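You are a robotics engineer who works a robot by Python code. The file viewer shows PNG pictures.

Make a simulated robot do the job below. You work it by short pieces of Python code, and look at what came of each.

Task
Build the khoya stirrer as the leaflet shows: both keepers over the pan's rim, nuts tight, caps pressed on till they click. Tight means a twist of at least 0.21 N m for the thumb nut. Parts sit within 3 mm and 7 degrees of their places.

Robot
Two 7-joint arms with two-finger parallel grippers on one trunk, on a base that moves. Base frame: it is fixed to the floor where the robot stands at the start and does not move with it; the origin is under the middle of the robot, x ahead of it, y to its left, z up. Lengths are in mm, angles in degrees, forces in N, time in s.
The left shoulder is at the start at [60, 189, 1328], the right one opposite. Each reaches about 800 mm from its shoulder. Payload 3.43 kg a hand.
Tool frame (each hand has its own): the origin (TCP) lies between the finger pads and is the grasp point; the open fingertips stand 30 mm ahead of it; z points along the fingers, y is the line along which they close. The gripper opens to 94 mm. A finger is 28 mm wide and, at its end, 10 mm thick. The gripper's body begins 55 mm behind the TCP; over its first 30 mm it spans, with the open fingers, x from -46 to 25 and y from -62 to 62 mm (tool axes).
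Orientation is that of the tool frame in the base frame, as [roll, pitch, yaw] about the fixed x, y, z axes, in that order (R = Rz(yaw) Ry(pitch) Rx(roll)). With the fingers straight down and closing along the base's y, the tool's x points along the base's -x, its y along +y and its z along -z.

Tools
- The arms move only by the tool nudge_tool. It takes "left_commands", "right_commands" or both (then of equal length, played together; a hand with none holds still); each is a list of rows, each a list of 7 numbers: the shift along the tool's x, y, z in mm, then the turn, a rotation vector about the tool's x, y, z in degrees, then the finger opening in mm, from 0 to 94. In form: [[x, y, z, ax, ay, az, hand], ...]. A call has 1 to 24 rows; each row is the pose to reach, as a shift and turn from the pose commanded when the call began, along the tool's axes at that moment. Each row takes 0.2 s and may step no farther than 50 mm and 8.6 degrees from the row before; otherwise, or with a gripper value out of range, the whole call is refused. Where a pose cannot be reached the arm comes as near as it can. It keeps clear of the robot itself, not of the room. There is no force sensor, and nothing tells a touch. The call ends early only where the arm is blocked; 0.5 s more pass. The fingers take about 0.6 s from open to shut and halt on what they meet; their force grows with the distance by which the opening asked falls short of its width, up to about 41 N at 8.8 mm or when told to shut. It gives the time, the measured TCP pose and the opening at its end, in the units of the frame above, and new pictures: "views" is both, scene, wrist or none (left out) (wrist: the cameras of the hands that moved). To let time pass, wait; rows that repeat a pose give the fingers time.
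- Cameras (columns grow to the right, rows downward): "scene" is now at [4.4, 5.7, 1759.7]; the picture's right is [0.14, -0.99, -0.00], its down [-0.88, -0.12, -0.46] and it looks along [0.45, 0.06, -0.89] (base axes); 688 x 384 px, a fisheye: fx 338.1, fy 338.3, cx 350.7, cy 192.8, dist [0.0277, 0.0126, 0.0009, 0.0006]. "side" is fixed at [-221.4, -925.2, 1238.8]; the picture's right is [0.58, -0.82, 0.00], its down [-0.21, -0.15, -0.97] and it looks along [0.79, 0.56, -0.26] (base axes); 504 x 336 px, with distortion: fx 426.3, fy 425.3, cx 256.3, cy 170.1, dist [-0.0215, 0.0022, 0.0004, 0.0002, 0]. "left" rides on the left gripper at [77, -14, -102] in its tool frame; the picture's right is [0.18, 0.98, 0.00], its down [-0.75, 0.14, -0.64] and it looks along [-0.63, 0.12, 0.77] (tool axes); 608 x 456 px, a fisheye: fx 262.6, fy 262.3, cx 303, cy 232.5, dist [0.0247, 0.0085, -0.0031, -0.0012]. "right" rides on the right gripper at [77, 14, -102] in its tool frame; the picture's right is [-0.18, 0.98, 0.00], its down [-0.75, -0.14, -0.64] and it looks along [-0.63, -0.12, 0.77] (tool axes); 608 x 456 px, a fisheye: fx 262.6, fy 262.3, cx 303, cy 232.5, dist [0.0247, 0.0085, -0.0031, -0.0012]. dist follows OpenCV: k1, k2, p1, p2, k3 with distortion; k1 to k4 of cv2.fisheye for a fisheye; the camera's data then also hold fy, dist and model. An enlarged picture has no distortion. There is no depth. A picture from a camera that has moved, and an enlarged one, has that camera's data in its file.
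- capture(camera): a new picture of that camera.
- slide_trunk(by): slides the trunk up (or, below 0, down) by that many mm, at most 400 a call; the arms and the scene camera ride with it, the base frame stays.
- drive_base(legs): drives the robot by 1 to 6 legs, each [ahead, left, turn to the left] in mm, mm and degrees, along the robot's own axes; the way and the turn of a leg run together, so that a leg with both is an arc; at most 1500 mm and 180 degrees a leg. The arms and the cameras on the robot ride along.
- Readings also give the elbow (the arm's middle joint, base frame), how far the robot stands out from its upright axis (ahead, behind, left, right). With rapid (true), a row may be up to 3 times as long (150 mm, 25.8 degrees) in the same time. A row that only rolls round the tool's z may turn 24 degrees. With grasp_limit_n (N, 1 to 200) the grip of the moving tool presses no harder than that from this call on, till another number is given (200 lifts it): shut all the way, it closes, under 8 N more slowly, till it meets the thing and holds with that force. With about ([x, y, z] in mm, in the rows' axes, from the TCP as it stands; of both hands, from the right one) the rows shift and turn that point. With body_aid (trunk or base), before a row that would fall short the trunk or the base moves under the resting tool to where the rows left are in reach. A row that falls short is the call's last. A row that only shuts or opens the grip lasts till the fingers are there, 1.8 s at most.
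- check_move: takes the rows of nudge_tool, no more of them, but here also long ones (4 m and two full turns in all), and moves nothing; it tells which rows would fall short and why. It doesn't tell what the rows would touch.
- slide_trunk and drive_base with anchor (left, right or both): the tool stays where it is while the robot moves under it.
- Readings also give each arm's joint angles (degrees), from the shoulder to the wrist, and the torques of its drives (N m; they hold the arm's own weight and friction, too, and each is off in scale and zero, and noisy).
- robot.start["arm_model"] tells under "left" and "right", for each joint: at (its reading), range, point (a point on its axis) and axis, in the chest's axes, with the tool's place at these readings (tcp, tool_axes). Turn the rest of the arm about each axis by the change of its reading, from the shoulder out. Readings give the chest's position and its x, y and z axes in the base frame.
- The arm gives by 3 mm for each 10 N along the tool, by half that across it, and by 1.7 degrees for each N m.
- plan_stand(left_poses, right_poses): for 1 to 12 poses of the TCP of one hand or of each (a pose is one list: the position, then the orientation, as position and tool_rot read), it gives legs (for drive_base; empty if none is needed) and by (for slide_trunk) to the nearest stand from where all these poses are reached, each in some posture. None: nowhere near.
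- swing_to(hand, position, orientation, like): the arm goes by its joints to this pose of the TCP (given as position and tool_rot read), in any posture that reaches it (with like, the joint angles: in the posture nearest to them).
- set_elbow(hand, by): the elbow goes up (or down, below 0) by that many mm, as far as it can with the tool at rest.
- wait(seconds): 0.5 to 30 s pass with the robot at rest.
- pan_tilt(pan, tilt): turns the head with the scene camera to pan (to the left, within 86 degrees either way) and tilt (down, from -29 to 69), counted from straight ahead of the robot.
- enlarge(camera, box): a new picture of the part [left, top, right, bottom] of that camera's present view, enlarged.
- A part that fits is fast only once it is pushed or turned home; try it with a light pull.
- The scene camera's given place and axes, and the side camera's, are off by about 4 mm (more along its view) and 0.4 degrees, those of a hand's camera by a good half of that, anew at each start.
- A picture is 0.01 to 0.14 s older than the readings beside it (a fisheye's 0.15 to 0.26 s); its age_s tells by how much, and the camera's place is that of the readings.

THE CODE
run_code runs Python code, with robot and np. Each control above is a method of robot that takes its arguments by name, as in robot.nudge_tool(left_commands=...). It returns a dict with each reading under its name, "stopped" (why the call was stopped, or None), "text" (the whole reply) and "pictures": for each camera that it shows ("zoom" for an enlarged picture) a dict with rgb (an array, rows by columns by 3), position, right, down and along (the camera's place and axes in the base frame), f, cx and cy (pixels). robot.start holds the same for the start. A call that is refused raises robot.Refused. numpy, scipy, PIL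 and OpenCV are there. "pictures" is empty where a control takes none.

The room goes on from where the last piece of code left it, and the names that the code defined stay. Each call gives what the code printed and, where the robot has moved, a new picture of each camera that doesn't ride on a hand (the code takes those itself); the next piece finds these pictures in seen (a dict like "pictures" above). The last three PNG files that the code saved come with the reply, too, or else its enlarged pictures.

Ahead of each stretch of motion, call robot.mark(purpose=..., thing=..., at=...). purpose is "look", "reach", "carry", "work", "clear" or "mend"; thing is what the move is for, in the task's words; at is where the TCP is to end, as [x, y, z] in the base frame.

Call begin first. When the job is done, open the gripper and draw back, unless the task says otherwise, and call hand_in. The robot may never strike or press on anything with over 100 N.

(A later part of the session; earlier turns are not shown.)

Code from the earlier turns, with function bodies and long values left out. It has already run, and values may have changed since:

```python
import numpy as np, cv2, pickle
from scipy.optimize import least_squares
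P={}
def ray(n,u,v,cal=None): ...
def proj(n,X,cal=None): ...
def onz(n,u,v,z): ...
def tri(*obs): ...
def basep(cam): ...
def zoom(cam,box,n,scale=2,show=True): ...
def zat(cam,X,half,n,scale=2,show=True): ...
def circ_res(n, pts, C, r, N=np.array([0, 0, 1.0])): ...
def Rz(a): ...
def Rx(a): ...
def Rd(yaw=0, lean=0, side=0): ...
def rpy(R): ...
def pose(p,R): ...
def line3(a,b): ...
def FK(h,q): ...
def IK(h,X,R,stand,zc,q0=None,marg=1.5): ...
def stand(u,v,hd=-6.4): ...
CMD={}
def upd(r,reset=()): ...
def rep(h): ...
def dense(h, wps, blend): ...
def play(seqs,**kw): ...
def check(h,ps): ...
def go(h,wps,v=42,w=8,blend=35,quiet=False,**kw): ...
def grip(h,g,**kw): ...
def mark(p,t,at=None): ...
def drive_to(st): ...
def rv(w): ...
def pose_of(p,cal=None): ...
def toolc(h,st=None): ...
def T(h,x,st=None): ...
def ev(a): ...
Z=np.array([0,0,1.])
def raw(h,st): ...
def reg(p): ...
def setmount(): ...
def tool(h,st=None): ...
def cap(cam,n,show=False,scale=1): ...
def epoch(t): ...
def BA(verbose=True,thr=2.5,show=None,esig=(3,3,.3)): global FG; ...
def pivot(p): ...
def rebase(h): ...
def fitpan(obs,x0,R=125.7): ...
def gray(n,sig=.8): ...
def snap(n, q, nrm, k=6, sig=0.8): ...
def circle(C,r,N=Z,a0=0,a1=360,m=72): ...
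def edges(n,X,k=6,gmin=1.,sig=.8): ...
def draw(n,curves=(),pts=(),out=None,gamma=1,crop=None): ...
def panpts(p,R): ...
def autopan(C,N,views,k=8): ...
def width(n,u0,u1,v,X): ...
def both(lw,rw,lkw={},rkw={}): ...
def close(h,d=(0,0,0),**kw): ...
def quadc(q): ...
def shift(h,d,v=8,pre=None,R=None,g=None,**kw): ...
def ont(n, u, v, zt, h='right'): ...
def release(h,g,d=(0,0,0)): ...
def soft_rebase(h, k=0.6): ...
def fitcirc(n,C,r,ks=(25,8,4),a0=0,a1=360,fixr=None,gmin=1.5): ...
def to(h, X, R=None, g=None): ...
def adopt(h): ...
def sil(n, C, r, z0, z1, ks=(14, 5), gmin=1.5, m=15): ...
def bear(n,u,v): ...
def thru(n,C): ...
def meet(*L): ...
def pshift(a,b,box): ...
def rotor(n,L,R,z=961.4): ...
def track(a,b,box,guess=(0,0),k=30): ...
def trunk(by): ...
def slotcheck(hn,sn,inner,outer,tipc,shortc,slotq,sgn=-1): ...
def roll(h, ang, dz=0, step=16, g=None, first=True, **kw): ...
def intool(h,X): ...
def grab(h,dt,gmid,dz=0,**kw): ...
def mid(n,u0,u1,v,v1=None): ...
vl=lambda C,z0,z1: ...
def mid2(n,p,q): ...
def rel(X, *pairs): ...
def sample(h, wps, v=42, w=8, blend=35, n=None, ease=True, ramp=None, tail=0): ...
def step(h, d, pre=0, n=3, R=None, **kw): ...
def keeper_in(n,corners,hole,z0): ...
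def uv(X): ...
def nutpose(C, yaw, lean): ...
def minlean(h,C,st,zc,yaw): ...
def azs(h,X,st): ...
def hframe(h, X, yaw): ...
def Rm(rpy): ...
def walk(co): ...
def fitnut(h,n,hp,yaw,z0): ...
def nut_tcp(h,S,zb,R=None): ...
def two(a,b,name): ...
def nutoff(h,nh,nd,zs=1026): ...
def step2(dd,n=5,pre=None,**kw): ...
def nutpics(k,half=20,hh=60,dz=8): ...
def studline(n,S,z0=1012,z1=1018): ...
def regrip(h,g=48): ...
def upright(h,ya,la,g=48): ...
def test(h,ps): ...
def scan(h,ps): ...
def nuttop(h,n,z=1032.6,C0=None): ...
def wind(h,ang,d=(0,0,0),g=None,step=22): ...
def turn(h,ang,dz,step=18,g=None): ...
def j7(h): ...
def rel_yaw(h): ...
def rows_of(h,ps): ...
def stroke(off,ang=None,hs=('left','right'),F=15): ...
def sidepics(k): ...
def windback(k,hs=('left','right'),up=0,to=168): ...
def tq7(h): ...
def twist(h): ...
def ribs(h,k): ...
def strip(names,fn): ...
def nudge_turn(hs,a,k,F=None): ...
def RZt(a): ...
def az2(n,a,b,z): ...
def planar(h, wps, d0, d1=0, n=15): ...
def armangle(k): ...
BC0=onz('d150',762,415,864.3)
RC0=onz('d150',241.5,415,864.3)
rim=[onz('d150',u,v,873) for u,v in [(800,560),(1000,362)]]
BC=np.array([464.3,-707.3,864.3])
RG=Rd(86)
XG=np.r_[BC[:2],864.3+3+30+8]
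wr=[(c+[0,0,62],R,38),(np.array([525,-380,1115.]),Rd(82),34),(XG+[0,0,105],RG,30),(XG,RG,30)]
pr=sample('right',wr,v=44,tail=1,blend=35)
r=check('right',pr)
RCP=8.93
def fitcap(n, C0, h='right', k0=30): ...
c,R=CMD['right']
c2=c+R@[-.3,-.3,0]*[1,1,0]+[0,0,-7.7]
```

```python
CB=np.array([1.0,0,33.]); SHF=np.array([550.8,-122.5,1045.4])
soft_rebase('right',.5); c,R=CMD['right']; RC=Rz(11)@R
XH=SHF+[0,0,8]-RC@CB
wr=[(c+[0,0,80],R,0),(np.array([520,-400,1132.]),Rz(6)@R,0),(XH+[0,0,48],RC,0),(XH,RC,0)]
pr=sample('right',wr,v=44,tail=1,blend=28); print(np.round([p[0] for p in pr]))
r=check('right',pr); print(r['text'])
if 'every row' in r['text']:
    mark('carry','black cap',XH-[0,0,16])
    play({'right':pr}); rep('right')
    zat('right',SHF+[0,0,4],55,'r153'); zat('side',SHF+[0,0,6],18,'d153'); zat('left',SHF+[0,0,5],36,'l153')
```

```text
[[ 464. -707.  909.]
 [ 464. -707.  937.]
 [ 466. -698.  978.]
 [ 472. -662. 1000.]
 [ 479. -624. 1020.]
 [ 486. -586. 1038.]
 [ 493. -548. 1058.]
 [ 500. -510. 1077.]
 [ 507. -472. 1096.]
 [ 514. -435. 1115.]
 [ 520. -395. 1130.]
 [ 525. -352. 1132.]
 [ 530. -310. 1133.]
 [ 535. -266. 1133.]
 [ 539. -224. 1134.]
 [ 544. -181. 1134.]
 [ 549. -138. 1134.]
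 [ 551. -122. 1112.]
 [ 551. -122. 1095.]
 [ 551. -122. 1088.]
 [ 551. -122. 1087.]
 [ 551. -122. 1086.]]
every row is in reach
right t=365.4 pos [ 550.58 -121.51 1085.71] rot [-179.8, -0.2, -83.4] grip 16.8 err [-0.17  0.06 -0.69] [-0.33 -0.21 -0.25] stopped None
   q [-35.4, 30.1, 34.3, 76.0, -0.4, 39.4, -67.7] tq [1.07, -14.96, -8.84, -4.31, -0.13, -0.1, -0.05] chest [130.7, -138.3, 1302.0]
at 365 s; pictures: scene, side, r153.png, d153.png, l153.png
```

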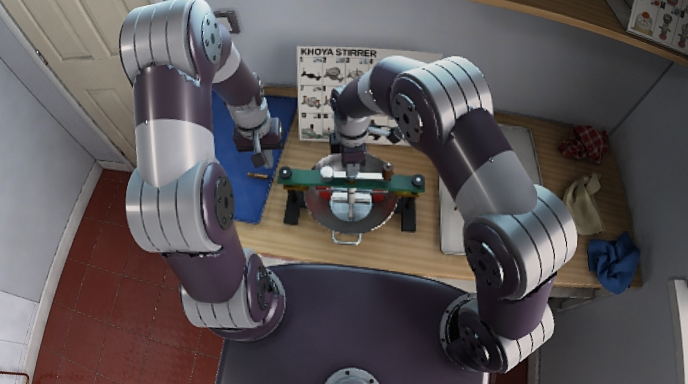

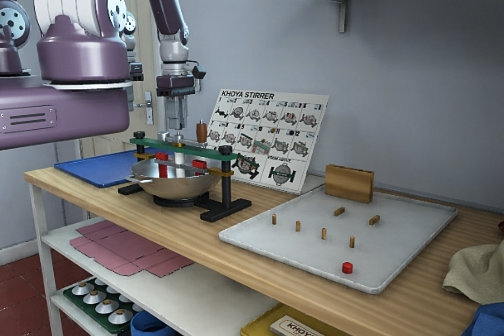

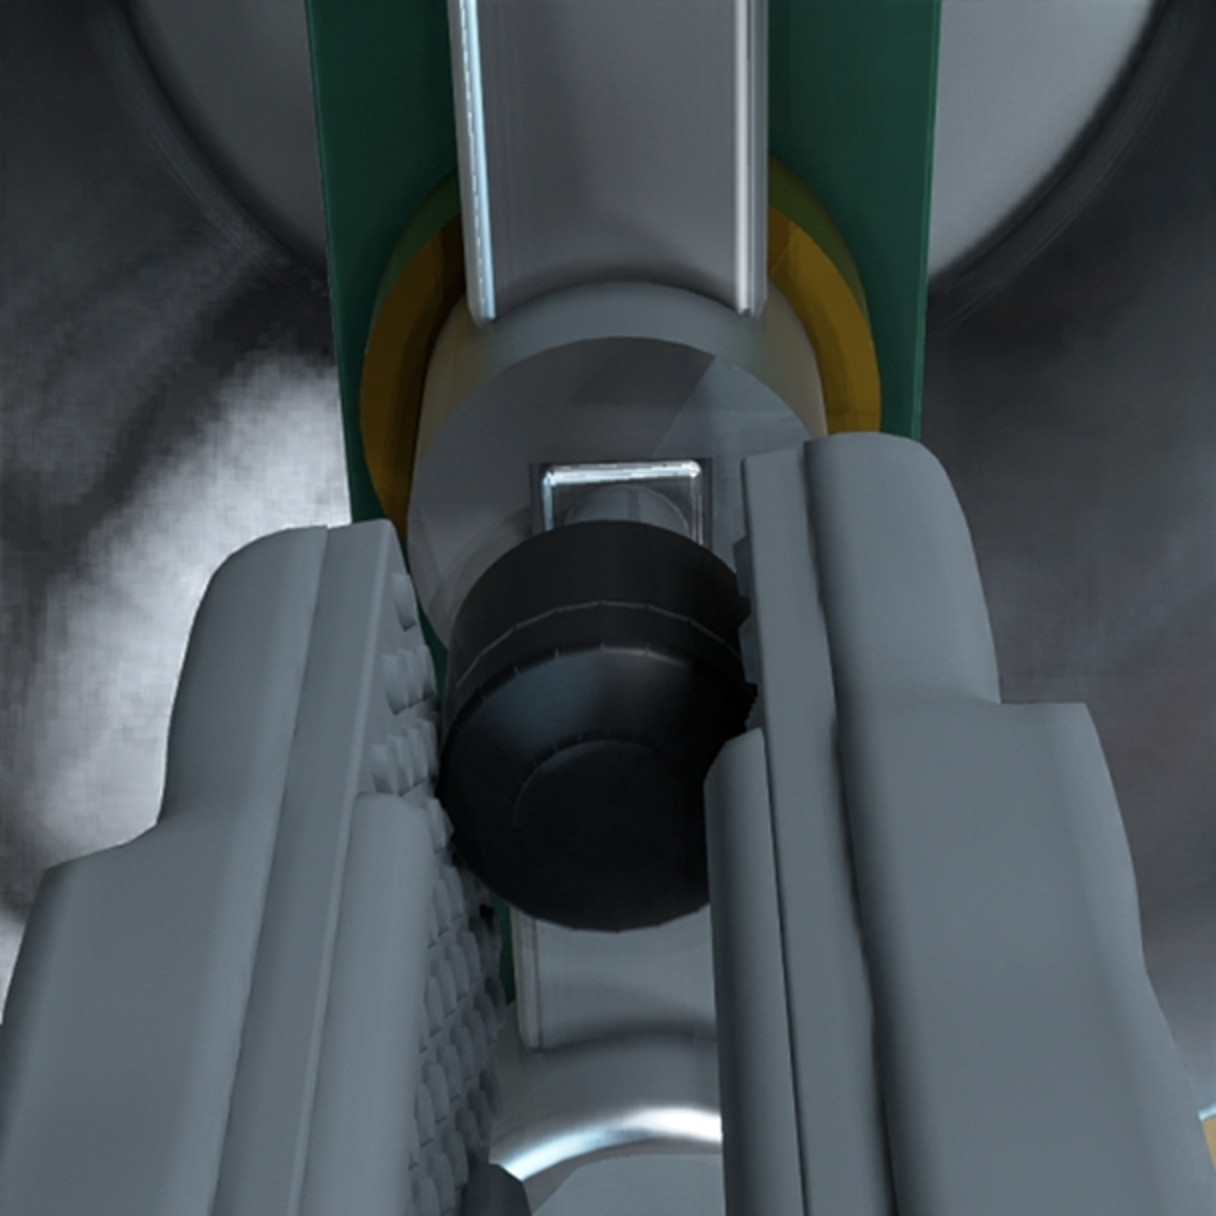

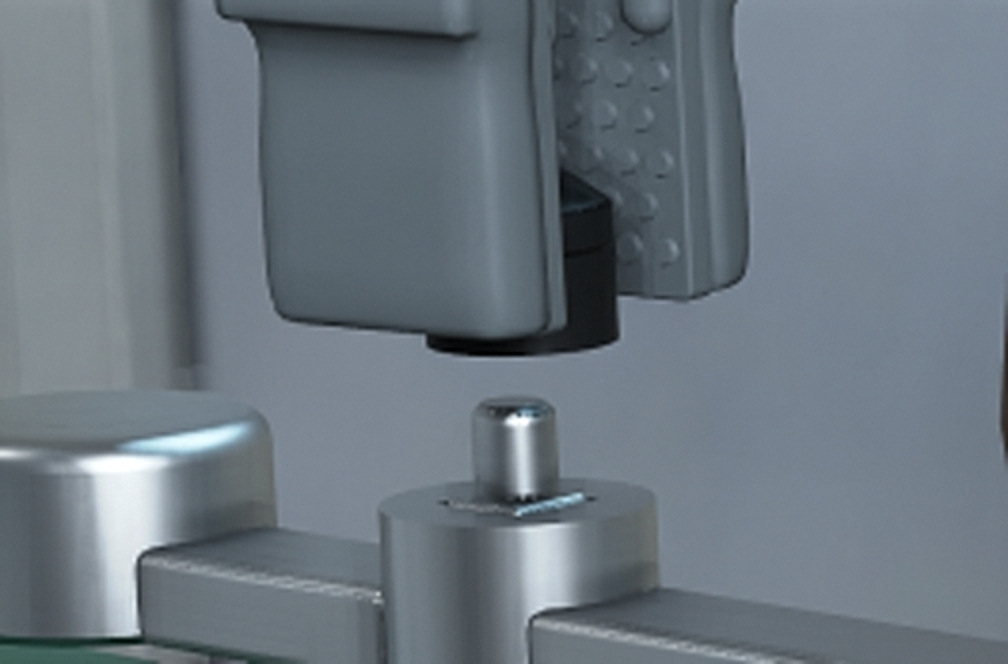

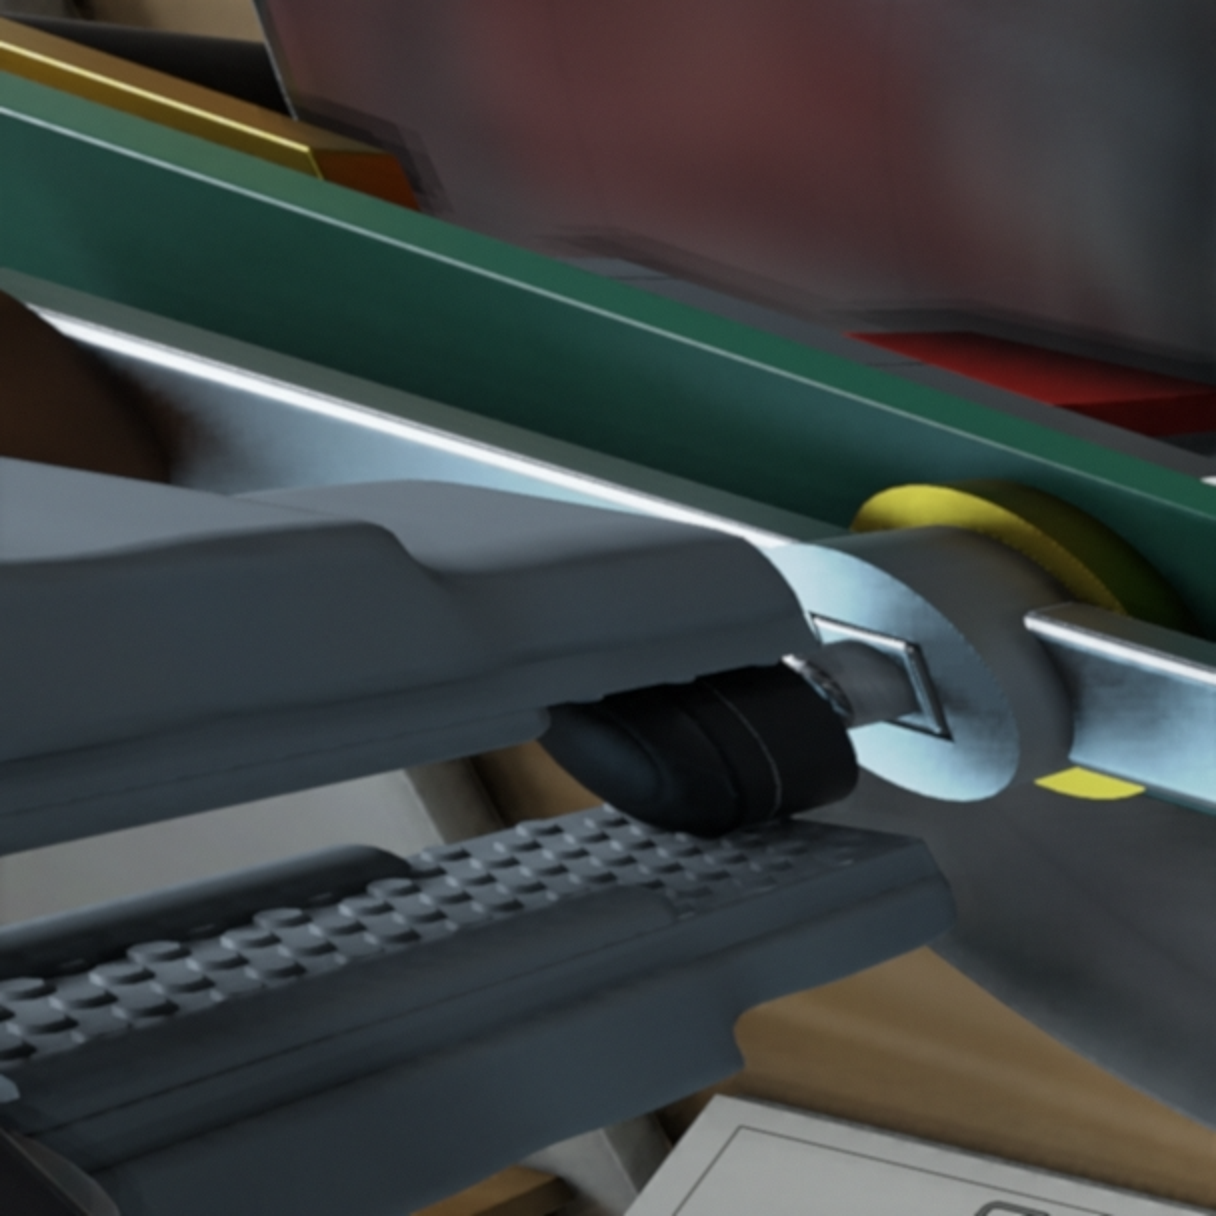

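```python
print(rep('right')); print(rep('left'))
print(SHF, CB)
zat('side', SHF+np.array([0,0,5.]), 14, 'd154')
zat('right', SHF+np.array([0,0,5.]), 50, 'r154')
zat('left', SHF+np.array([0,0,5.]), 40, 'l154')
```

```text
right t=365.4 pos [ 550.58 -121.51 1085.71] rot [-179.8, -0.2, -83.4] grip 16.8 err [-0.17  0.06 -0.69] [-0.33 -0.21 -0.25] stopped None
   q [-35.4, 30.1, 34.3, 76.0, -0.4, 39.4, -67.7] tq [1.07, -14.96, -8.84, -4.31, -0.13, -0.1, -0.05] chest [130.7, -138.3, 1302.0]
None
left t=365.4 pos [ 544.81   70.12 1115.5 ] rot [-179.8, -0.2, -174.6] grip 0.1 err [-0.19  0.12  0.5 ] [-0.14  0.03  0.14] stopped None
   q [11.5, 19.3, 22.1, 112.1, 0.3, 26.5, 0.2] tq [-0.26, -7.9, -8.91, -3.35, -0.07, 0.02, 0.13] chest [130.7, -138.3, 1302.0]
None
[ 550.8 -122.5 1045.4] [ 1.  0. 33.]
at 365 s; pictures: d154.png, r154.png, l154.png
```

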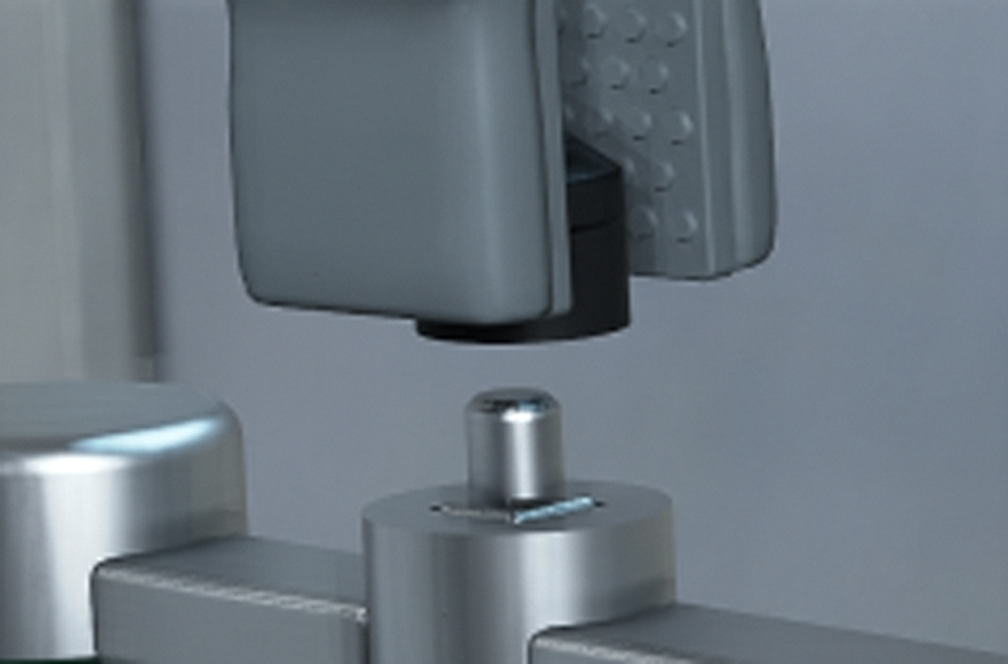

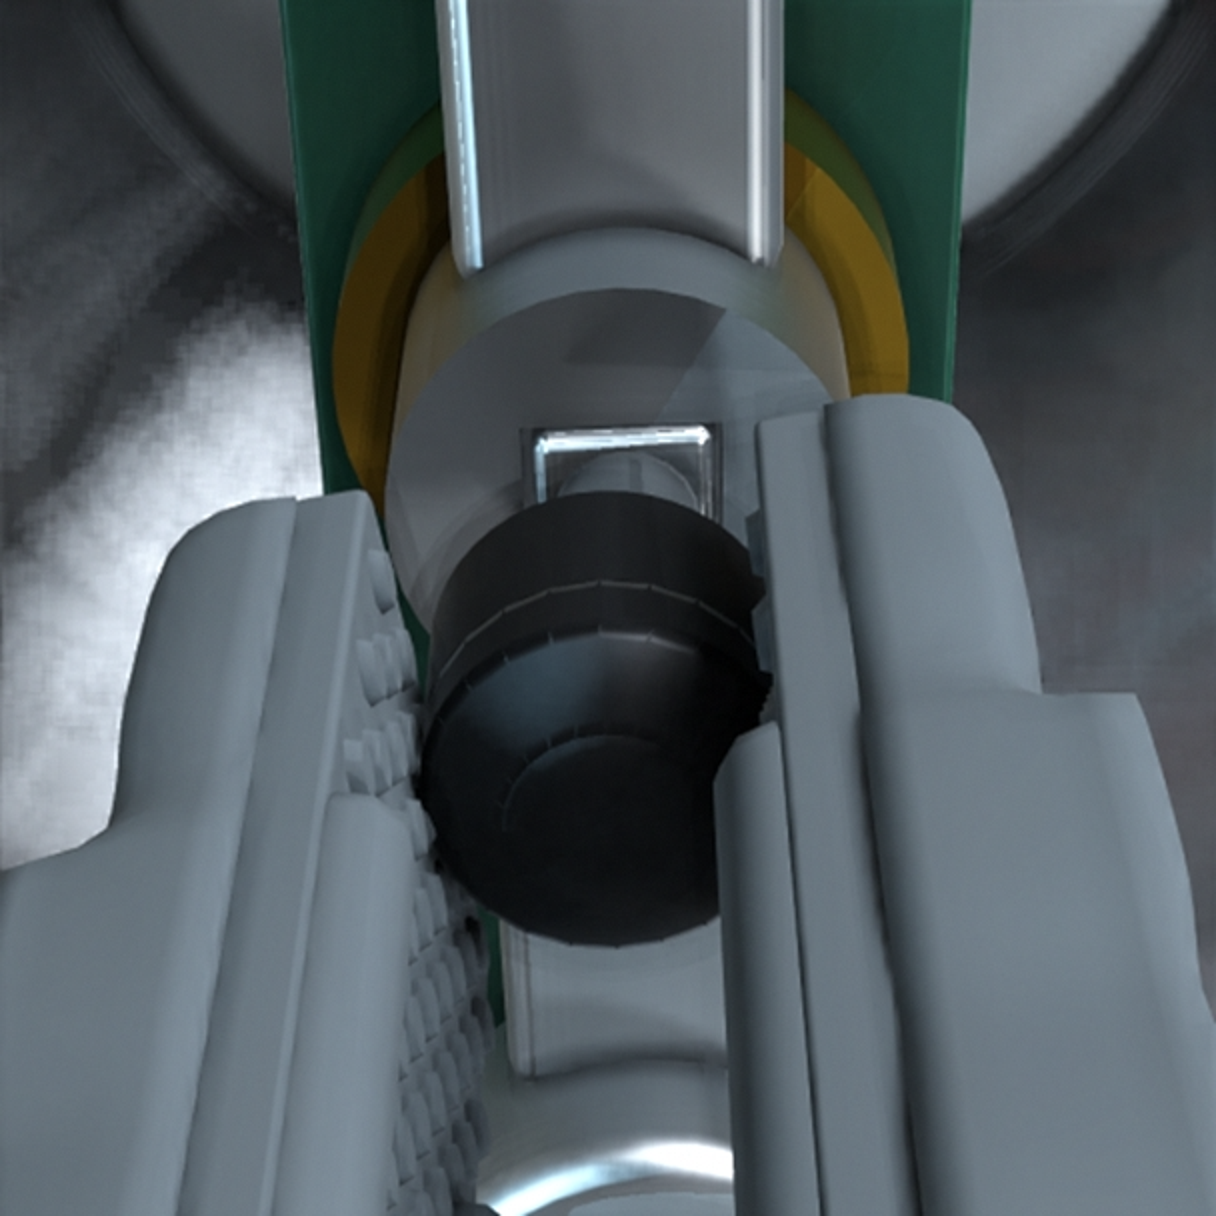

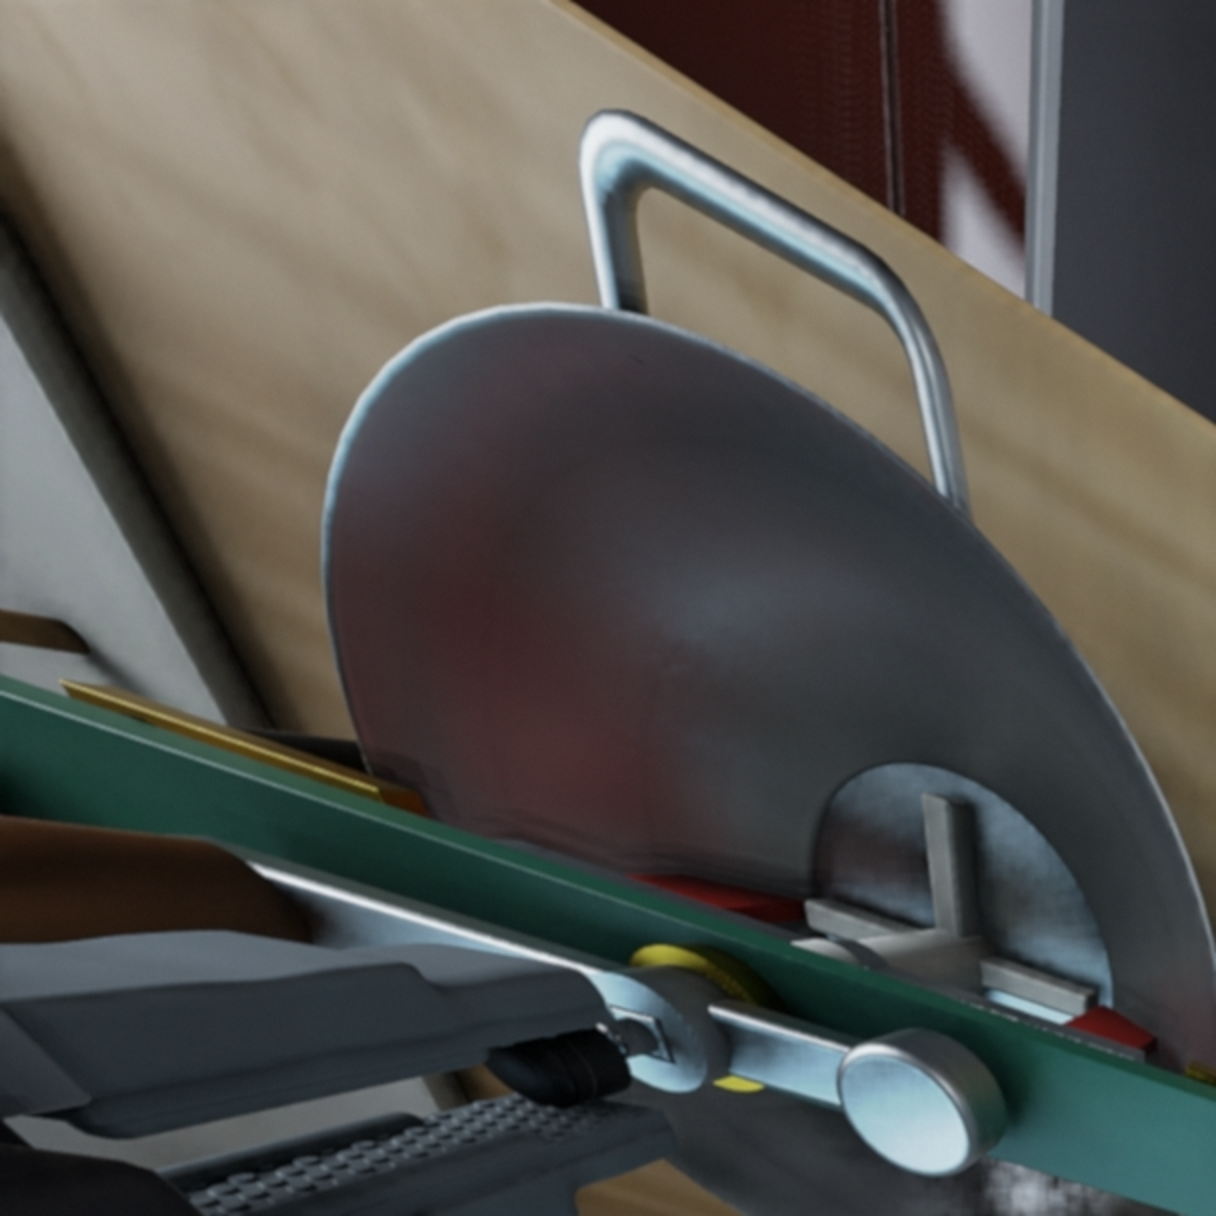

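```python
x=rel(SHF,(bear('d154',523.5,325),bear('d154',515,440)),(bear('r154',603,790),bear('r154',624,427)))
print(fitcap('r154',T('right',CB)))
print(T('right',CB))
```

```text
offsets [1.23 1.13] -> shift [-1.09  0.64] res [-0.  0.]
r154 bottom [ 550.74 -123.63 1054.57] tool [ 2.    0.13 31.15] 0.54 70 60
(array([ 550.74, -123.63, 1054.57]), array([ 2.  ,  0.13, 31.15]))
[ 550.75 -122.62 1052.71]
at 365 s; pictures: none, as the robot has not moved
```

```python
mark('carry','black cap',[549.7,-121,1081])
step('right',[-0.95,0.55,-4.5],pre=-1,n=3)
zat('side', SHF+np.array([0,0,5.]), 14, 'd155')
zat('right', SHF+np.array([0,0,5.]), 50, 'r155')
```

```text
right t=366.4 pos [ 550.66 -121.42 1080.23] rot [-179.9, -0.2, -83.4] grip 16.8 err [ 0.86 -0.4  -1.68] [-0.39 -0.3  -0.19] stopped None
   q [-35.5, 30.7, 34.5, 75.8, -0.4, 38.9, -67.5] tq [1.23, -15.66, -8.73, -3.96, -0.04, -0.23, -0.06] chest [130.8, -138.3, 1302.0]
at 366 s; pictures: scene, side, d155.png, r155.png
```

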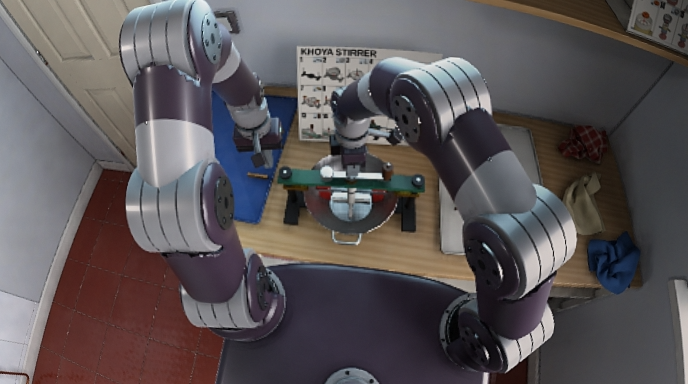

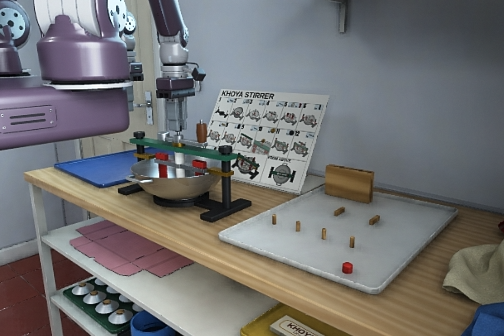

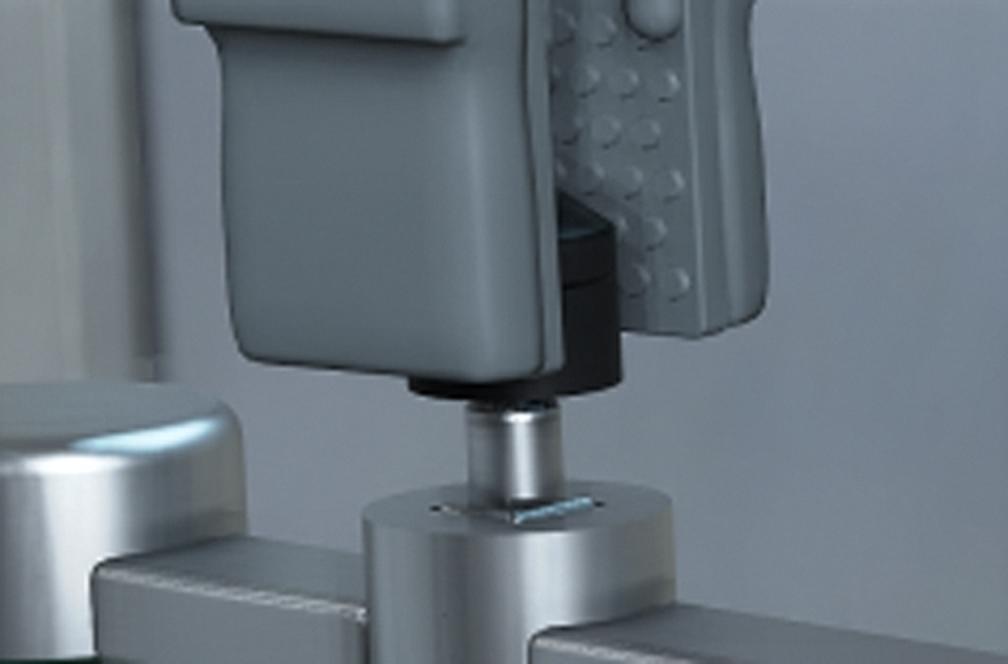

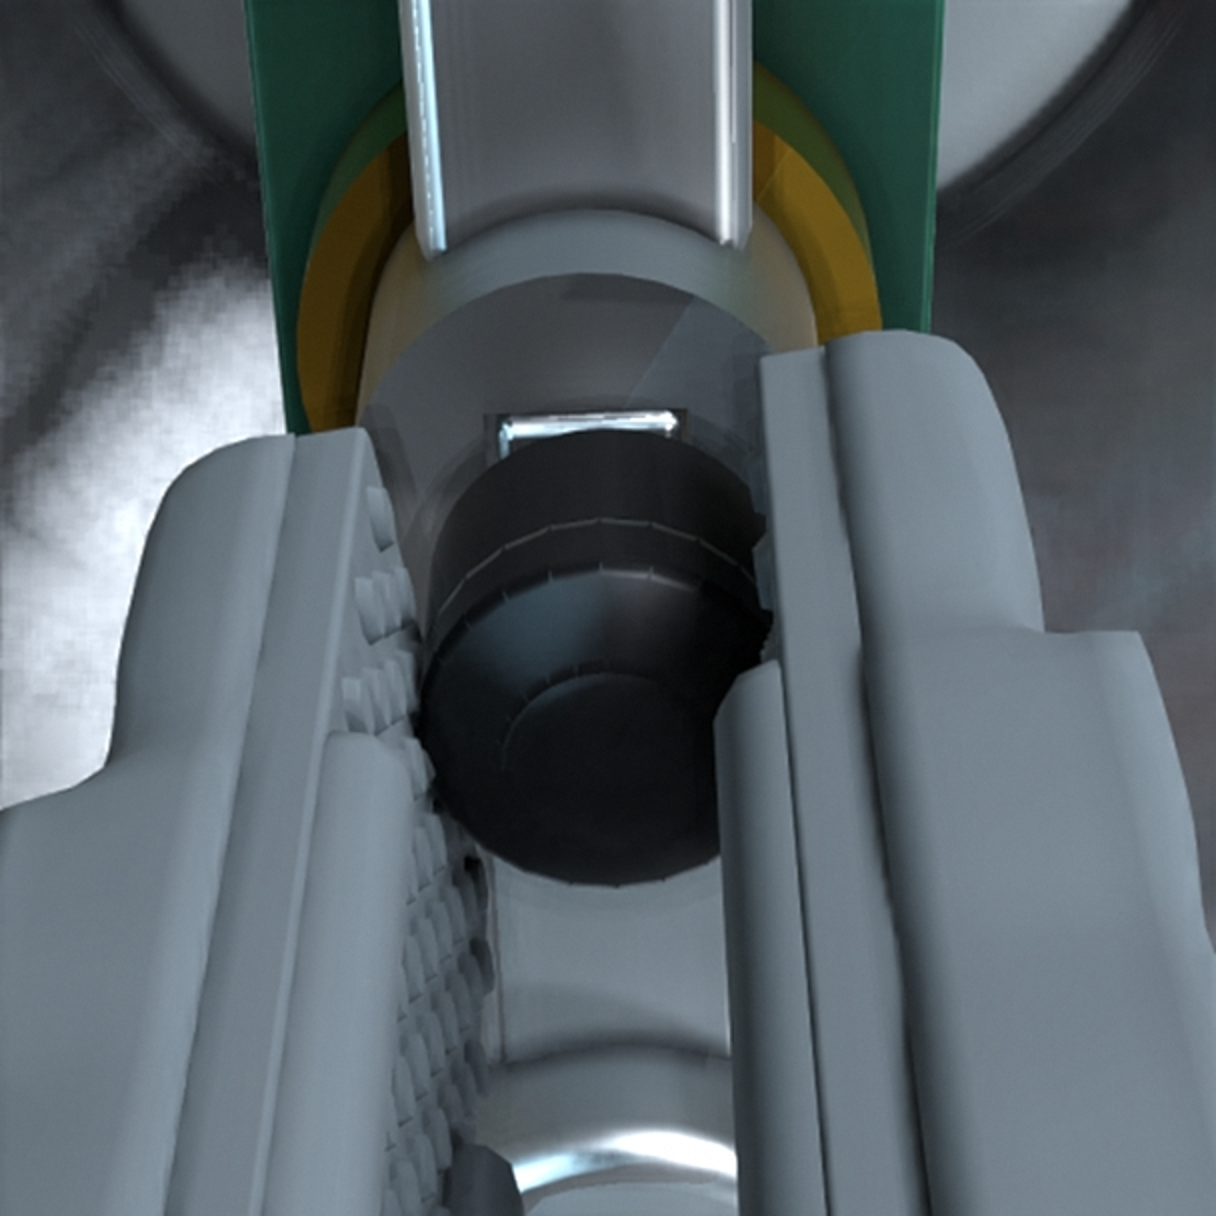

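```python
x=rel(SHF,(bear('d155',515,385),bear('d155',515.5,440)),(bear('r155',605,726),bear('r155',586,410)))
print(fitcap('r155',T('right',CB)))
# compare 154 similarly using the square hole's front edge, whose centre lies 5 mm from the axis
for n,uvh in (('r154',((519,429),(721,424))),('r155',((484,414),(686,409)))):
    a=onz(n,*uvh[0],1036.5); b=onz(n,*uvh[1],1036.5); m=(a+b)/2; w=np.linalg.norm(a-b); e=(b-a)/w; nn=np.array([-e[1],e[0],0]); 
    if nn[1]<0: nn=-nn
    c=m+nn*w/2; print(n,a,b,w,c)
    cb,_=fitcap(n,T('right',CB,P[n]['state']))
    print(rel(SHF,(thru(n,cb),thru(n,c))))
```

```text
offsets [ 0.21 -1.13] -> shift [1.25 1.6 ] res [-0.  0.]
r155 bottom [ 550.86 -123.57 1049.09] tool [ 1.99  0.14 31.15] 0.5 63 58
(array([ 550.86, -123.57, 1049.09]), array([ 1.99,  0.14, 31.15]))
r154 [ 555.24 -127.46 1036.5 ] [ 544.51 -127.04 1036.5 ] 10.746024657493331 [ 550.09 -121.88 1036.5 ]
r154 bottom [ 550.74 -123.63 1054.57] tool [ 2.    0.13 31.15] 0.54 70 60
offsets [0.76] -> shift [-0.76  0.05] res [0.]
[-0.76  0.05]
r155 [ 557.05 -127.43 1036.5 ] [ 546.65 -127.05 1036.5 ] 10.408488353184342 [ 552.04 -122.04 1036.5 ]
r155 bottom [ 550.86 -123.57 1049.09] tool [ 1.99  0.14 31.15] 0.5 63 58
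offsets [-1.07] -> shift [ 1.07 -0.07] res [0.]
[ 1.07 -0.07]
at 366 s; pictures: none, as the robot has not moved
```

```python
zat('right', SHF+np.array([0,0,5.]), 50, 'r156')
zat('side', SHF+np.array([0,0,0.]), 10, 'd156')
b=basep('left'); u,v=proj(b,SHF)/P[b]['scale']; print(u,v)
zoom('left',[u-22,v-22,u+22,v+22],'l156',2,True)
```

```text
74.98320664139573 129.31933504587877
at 366 s; pictures: r156.png, d156.png, l156.png
```

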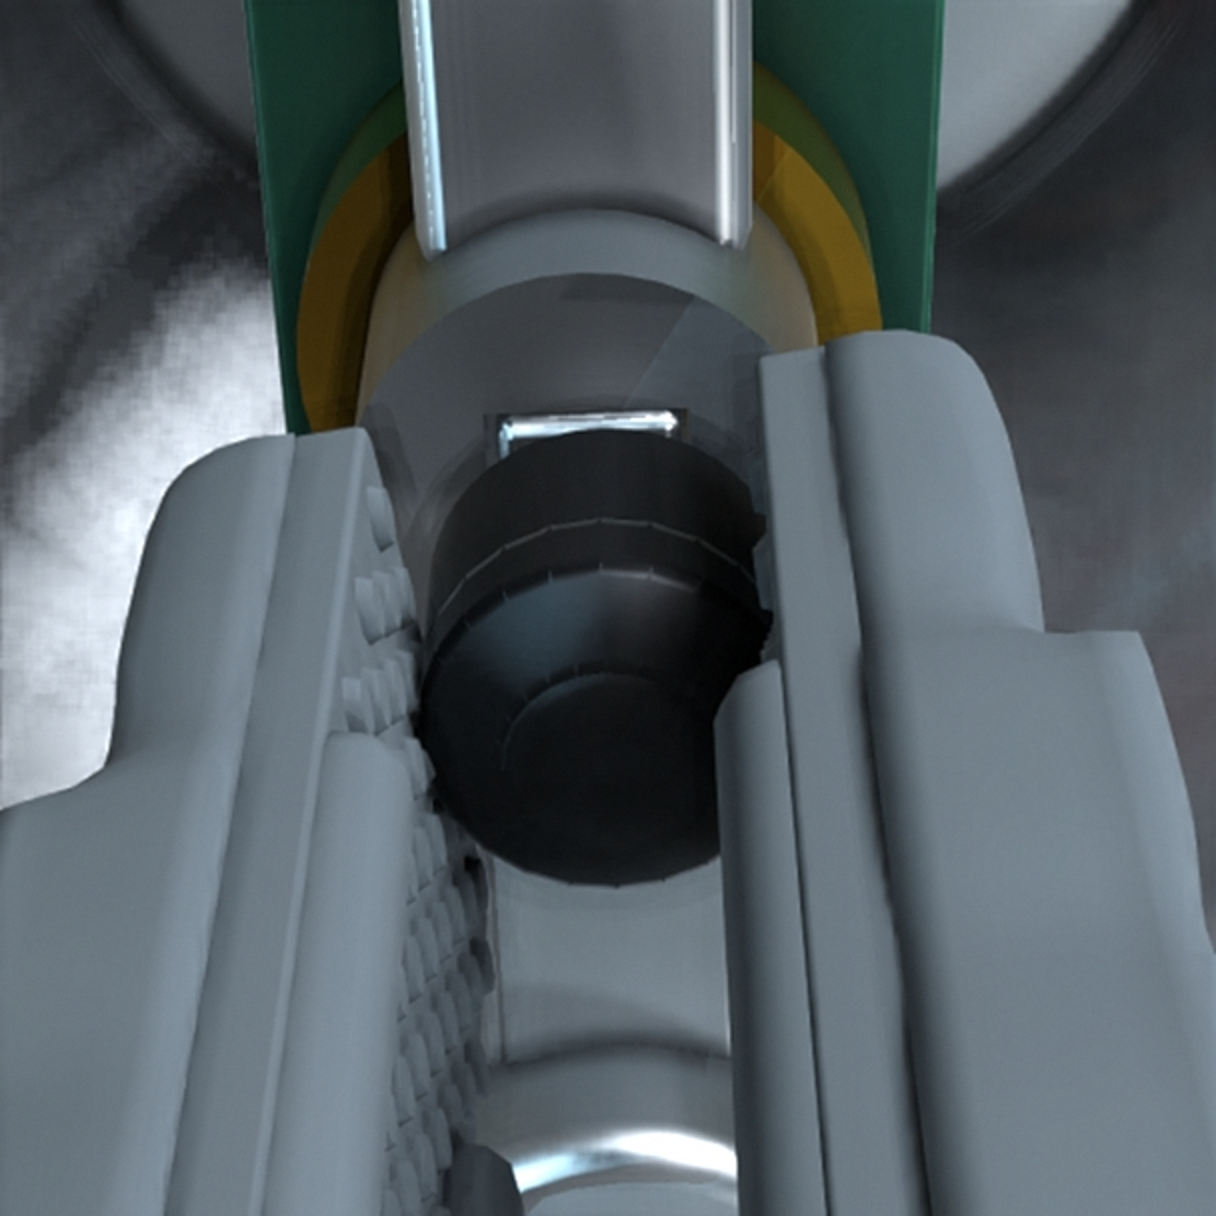

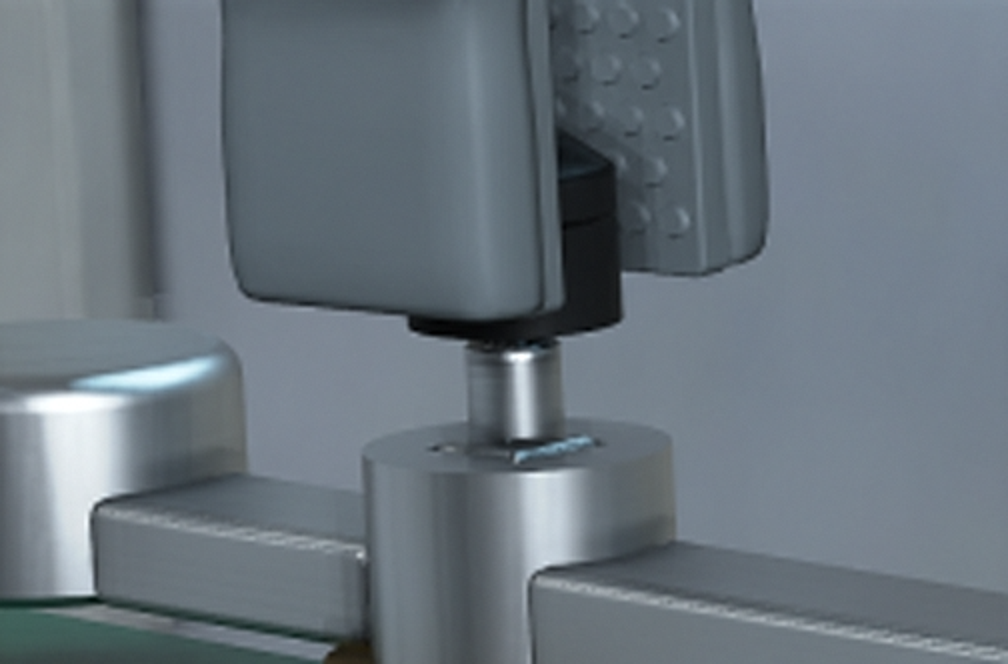

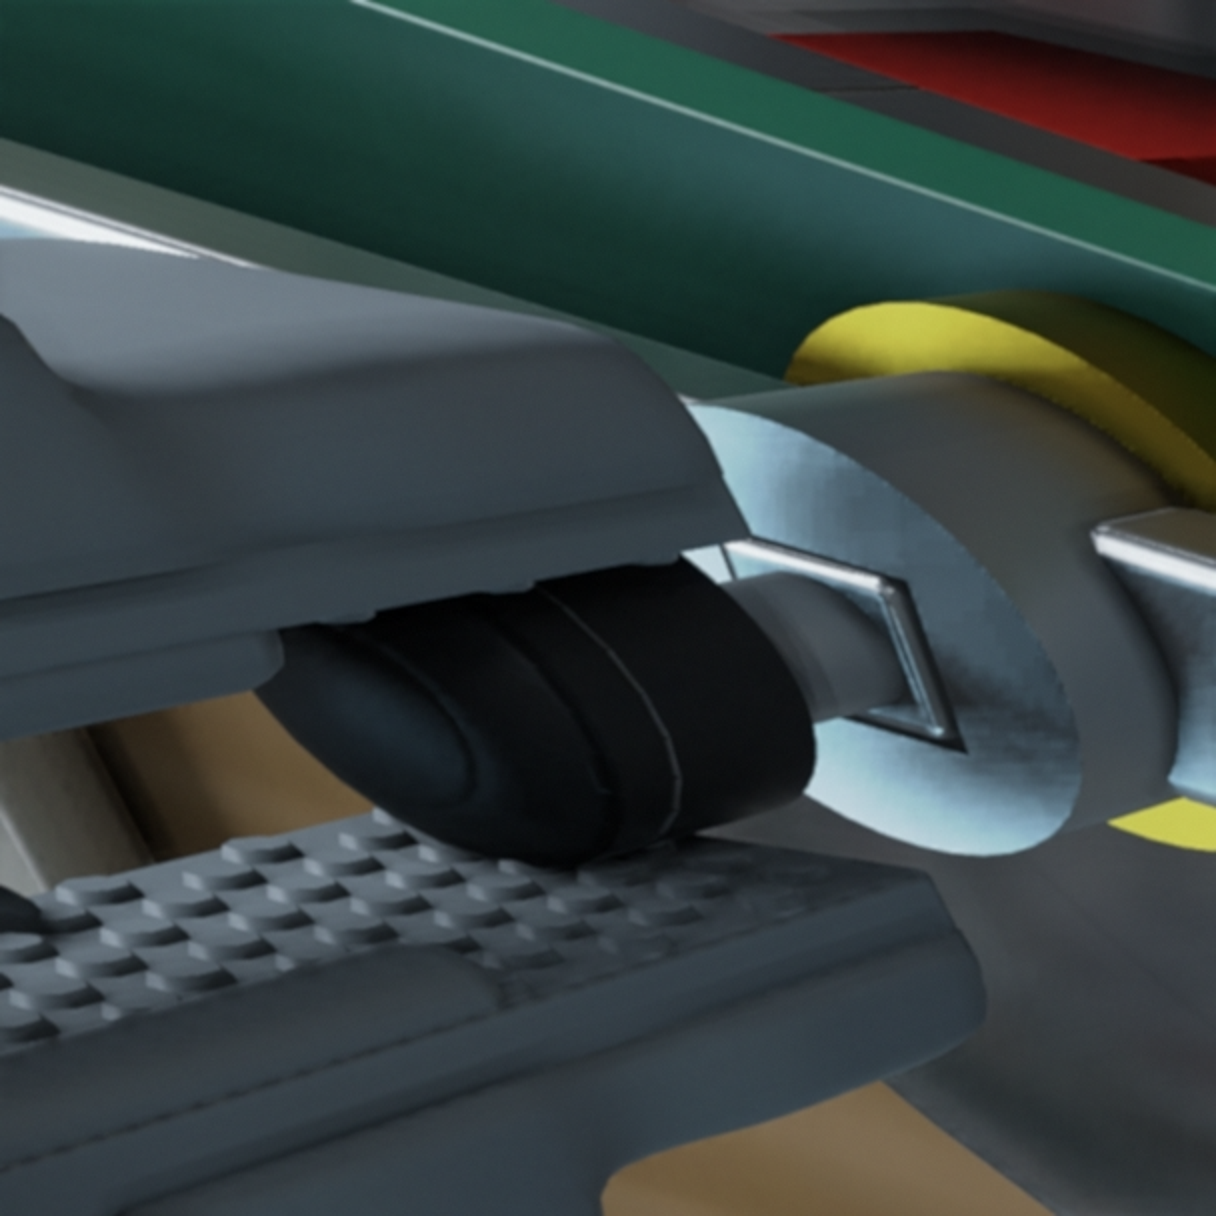

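```python
def latoff(n,u,v,C):
    # signed horizontal distance of C from the vertical plane through the pixel's ray
    o,nn=bear(n,u,v); return (np.array(C[:2])-o)@nn, nn
for lab,p in (('tipU',(735,582)),('tipU',(775,573)),('tipL',(820,721)),('tipL',(850,715)),('capL',(710,829)),('capL',(795,798)),('capL',(600,861)),('hubU',(900,376)),('hubL',(1080,827))):
    print(lab,latoff('l156',*p,SHF))
```

```text
tipU (np.float64(3.6637928148722323), array([0.91, 0.42]))
tipU (np.float64(3.7053694840421896), array([0.91, 0.42]))
tipL (np.float64(-4.005407596162181), array([0.89, 0.46]))
tipL (np.float64(-4.089729018258206), array([0.89, 0.46]))
capL (np.float64(-7.73149313342055), array([0.88, 0.48]))
capL (np.float64(-7.4005125074083065), array([0.88, 0.47]))
capL (np.float64(-7.768520166902179), array([0.88, 0.48]))
hubU (np.float64(12.466710169716725), array([0.92, 0.38]))
hubL (np.float64(-13.145583278712266), array([0.87, 0.5 ]))
at 366 s; pictures: none, as the robot has not moved
```

```python
mark('carry','black cap',[550.6,-120,1077])
step('right',[0.8,0.95,-4.5],pre=0,n=5)
zat('right', SHF+np.array([0,0,5.]), 50, 'r157')
zat('side', SHF+np.array([0,0,0.]), 10, 'd157')
b=basep('left'); u,v=proj(b,SHF)/P[b]['scale']
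zoom('left',[u-22,v-22,u+22,v+22],'l157',2,True)
```

```text
right t=367.6 pos [ 551.39 -120.44 1075.89] rot [-179.9, -0.2, -83.4] grip 16.8 err [ 0.8  -0.37 -1.51] [-0.34 -0.26 -0.34] stopped None
   q [-35.6, 31.3, 34.5, 75.5, -0.4, 38.6, -67.5] tq [1.15, -15.69, -8.43, -4.26, -0.05, -0.23, -0.08] chest [130.8, -138.2, 1302.0]
at 368 s; pictures: scene, side, r157.png, d157.png, l157.png
```

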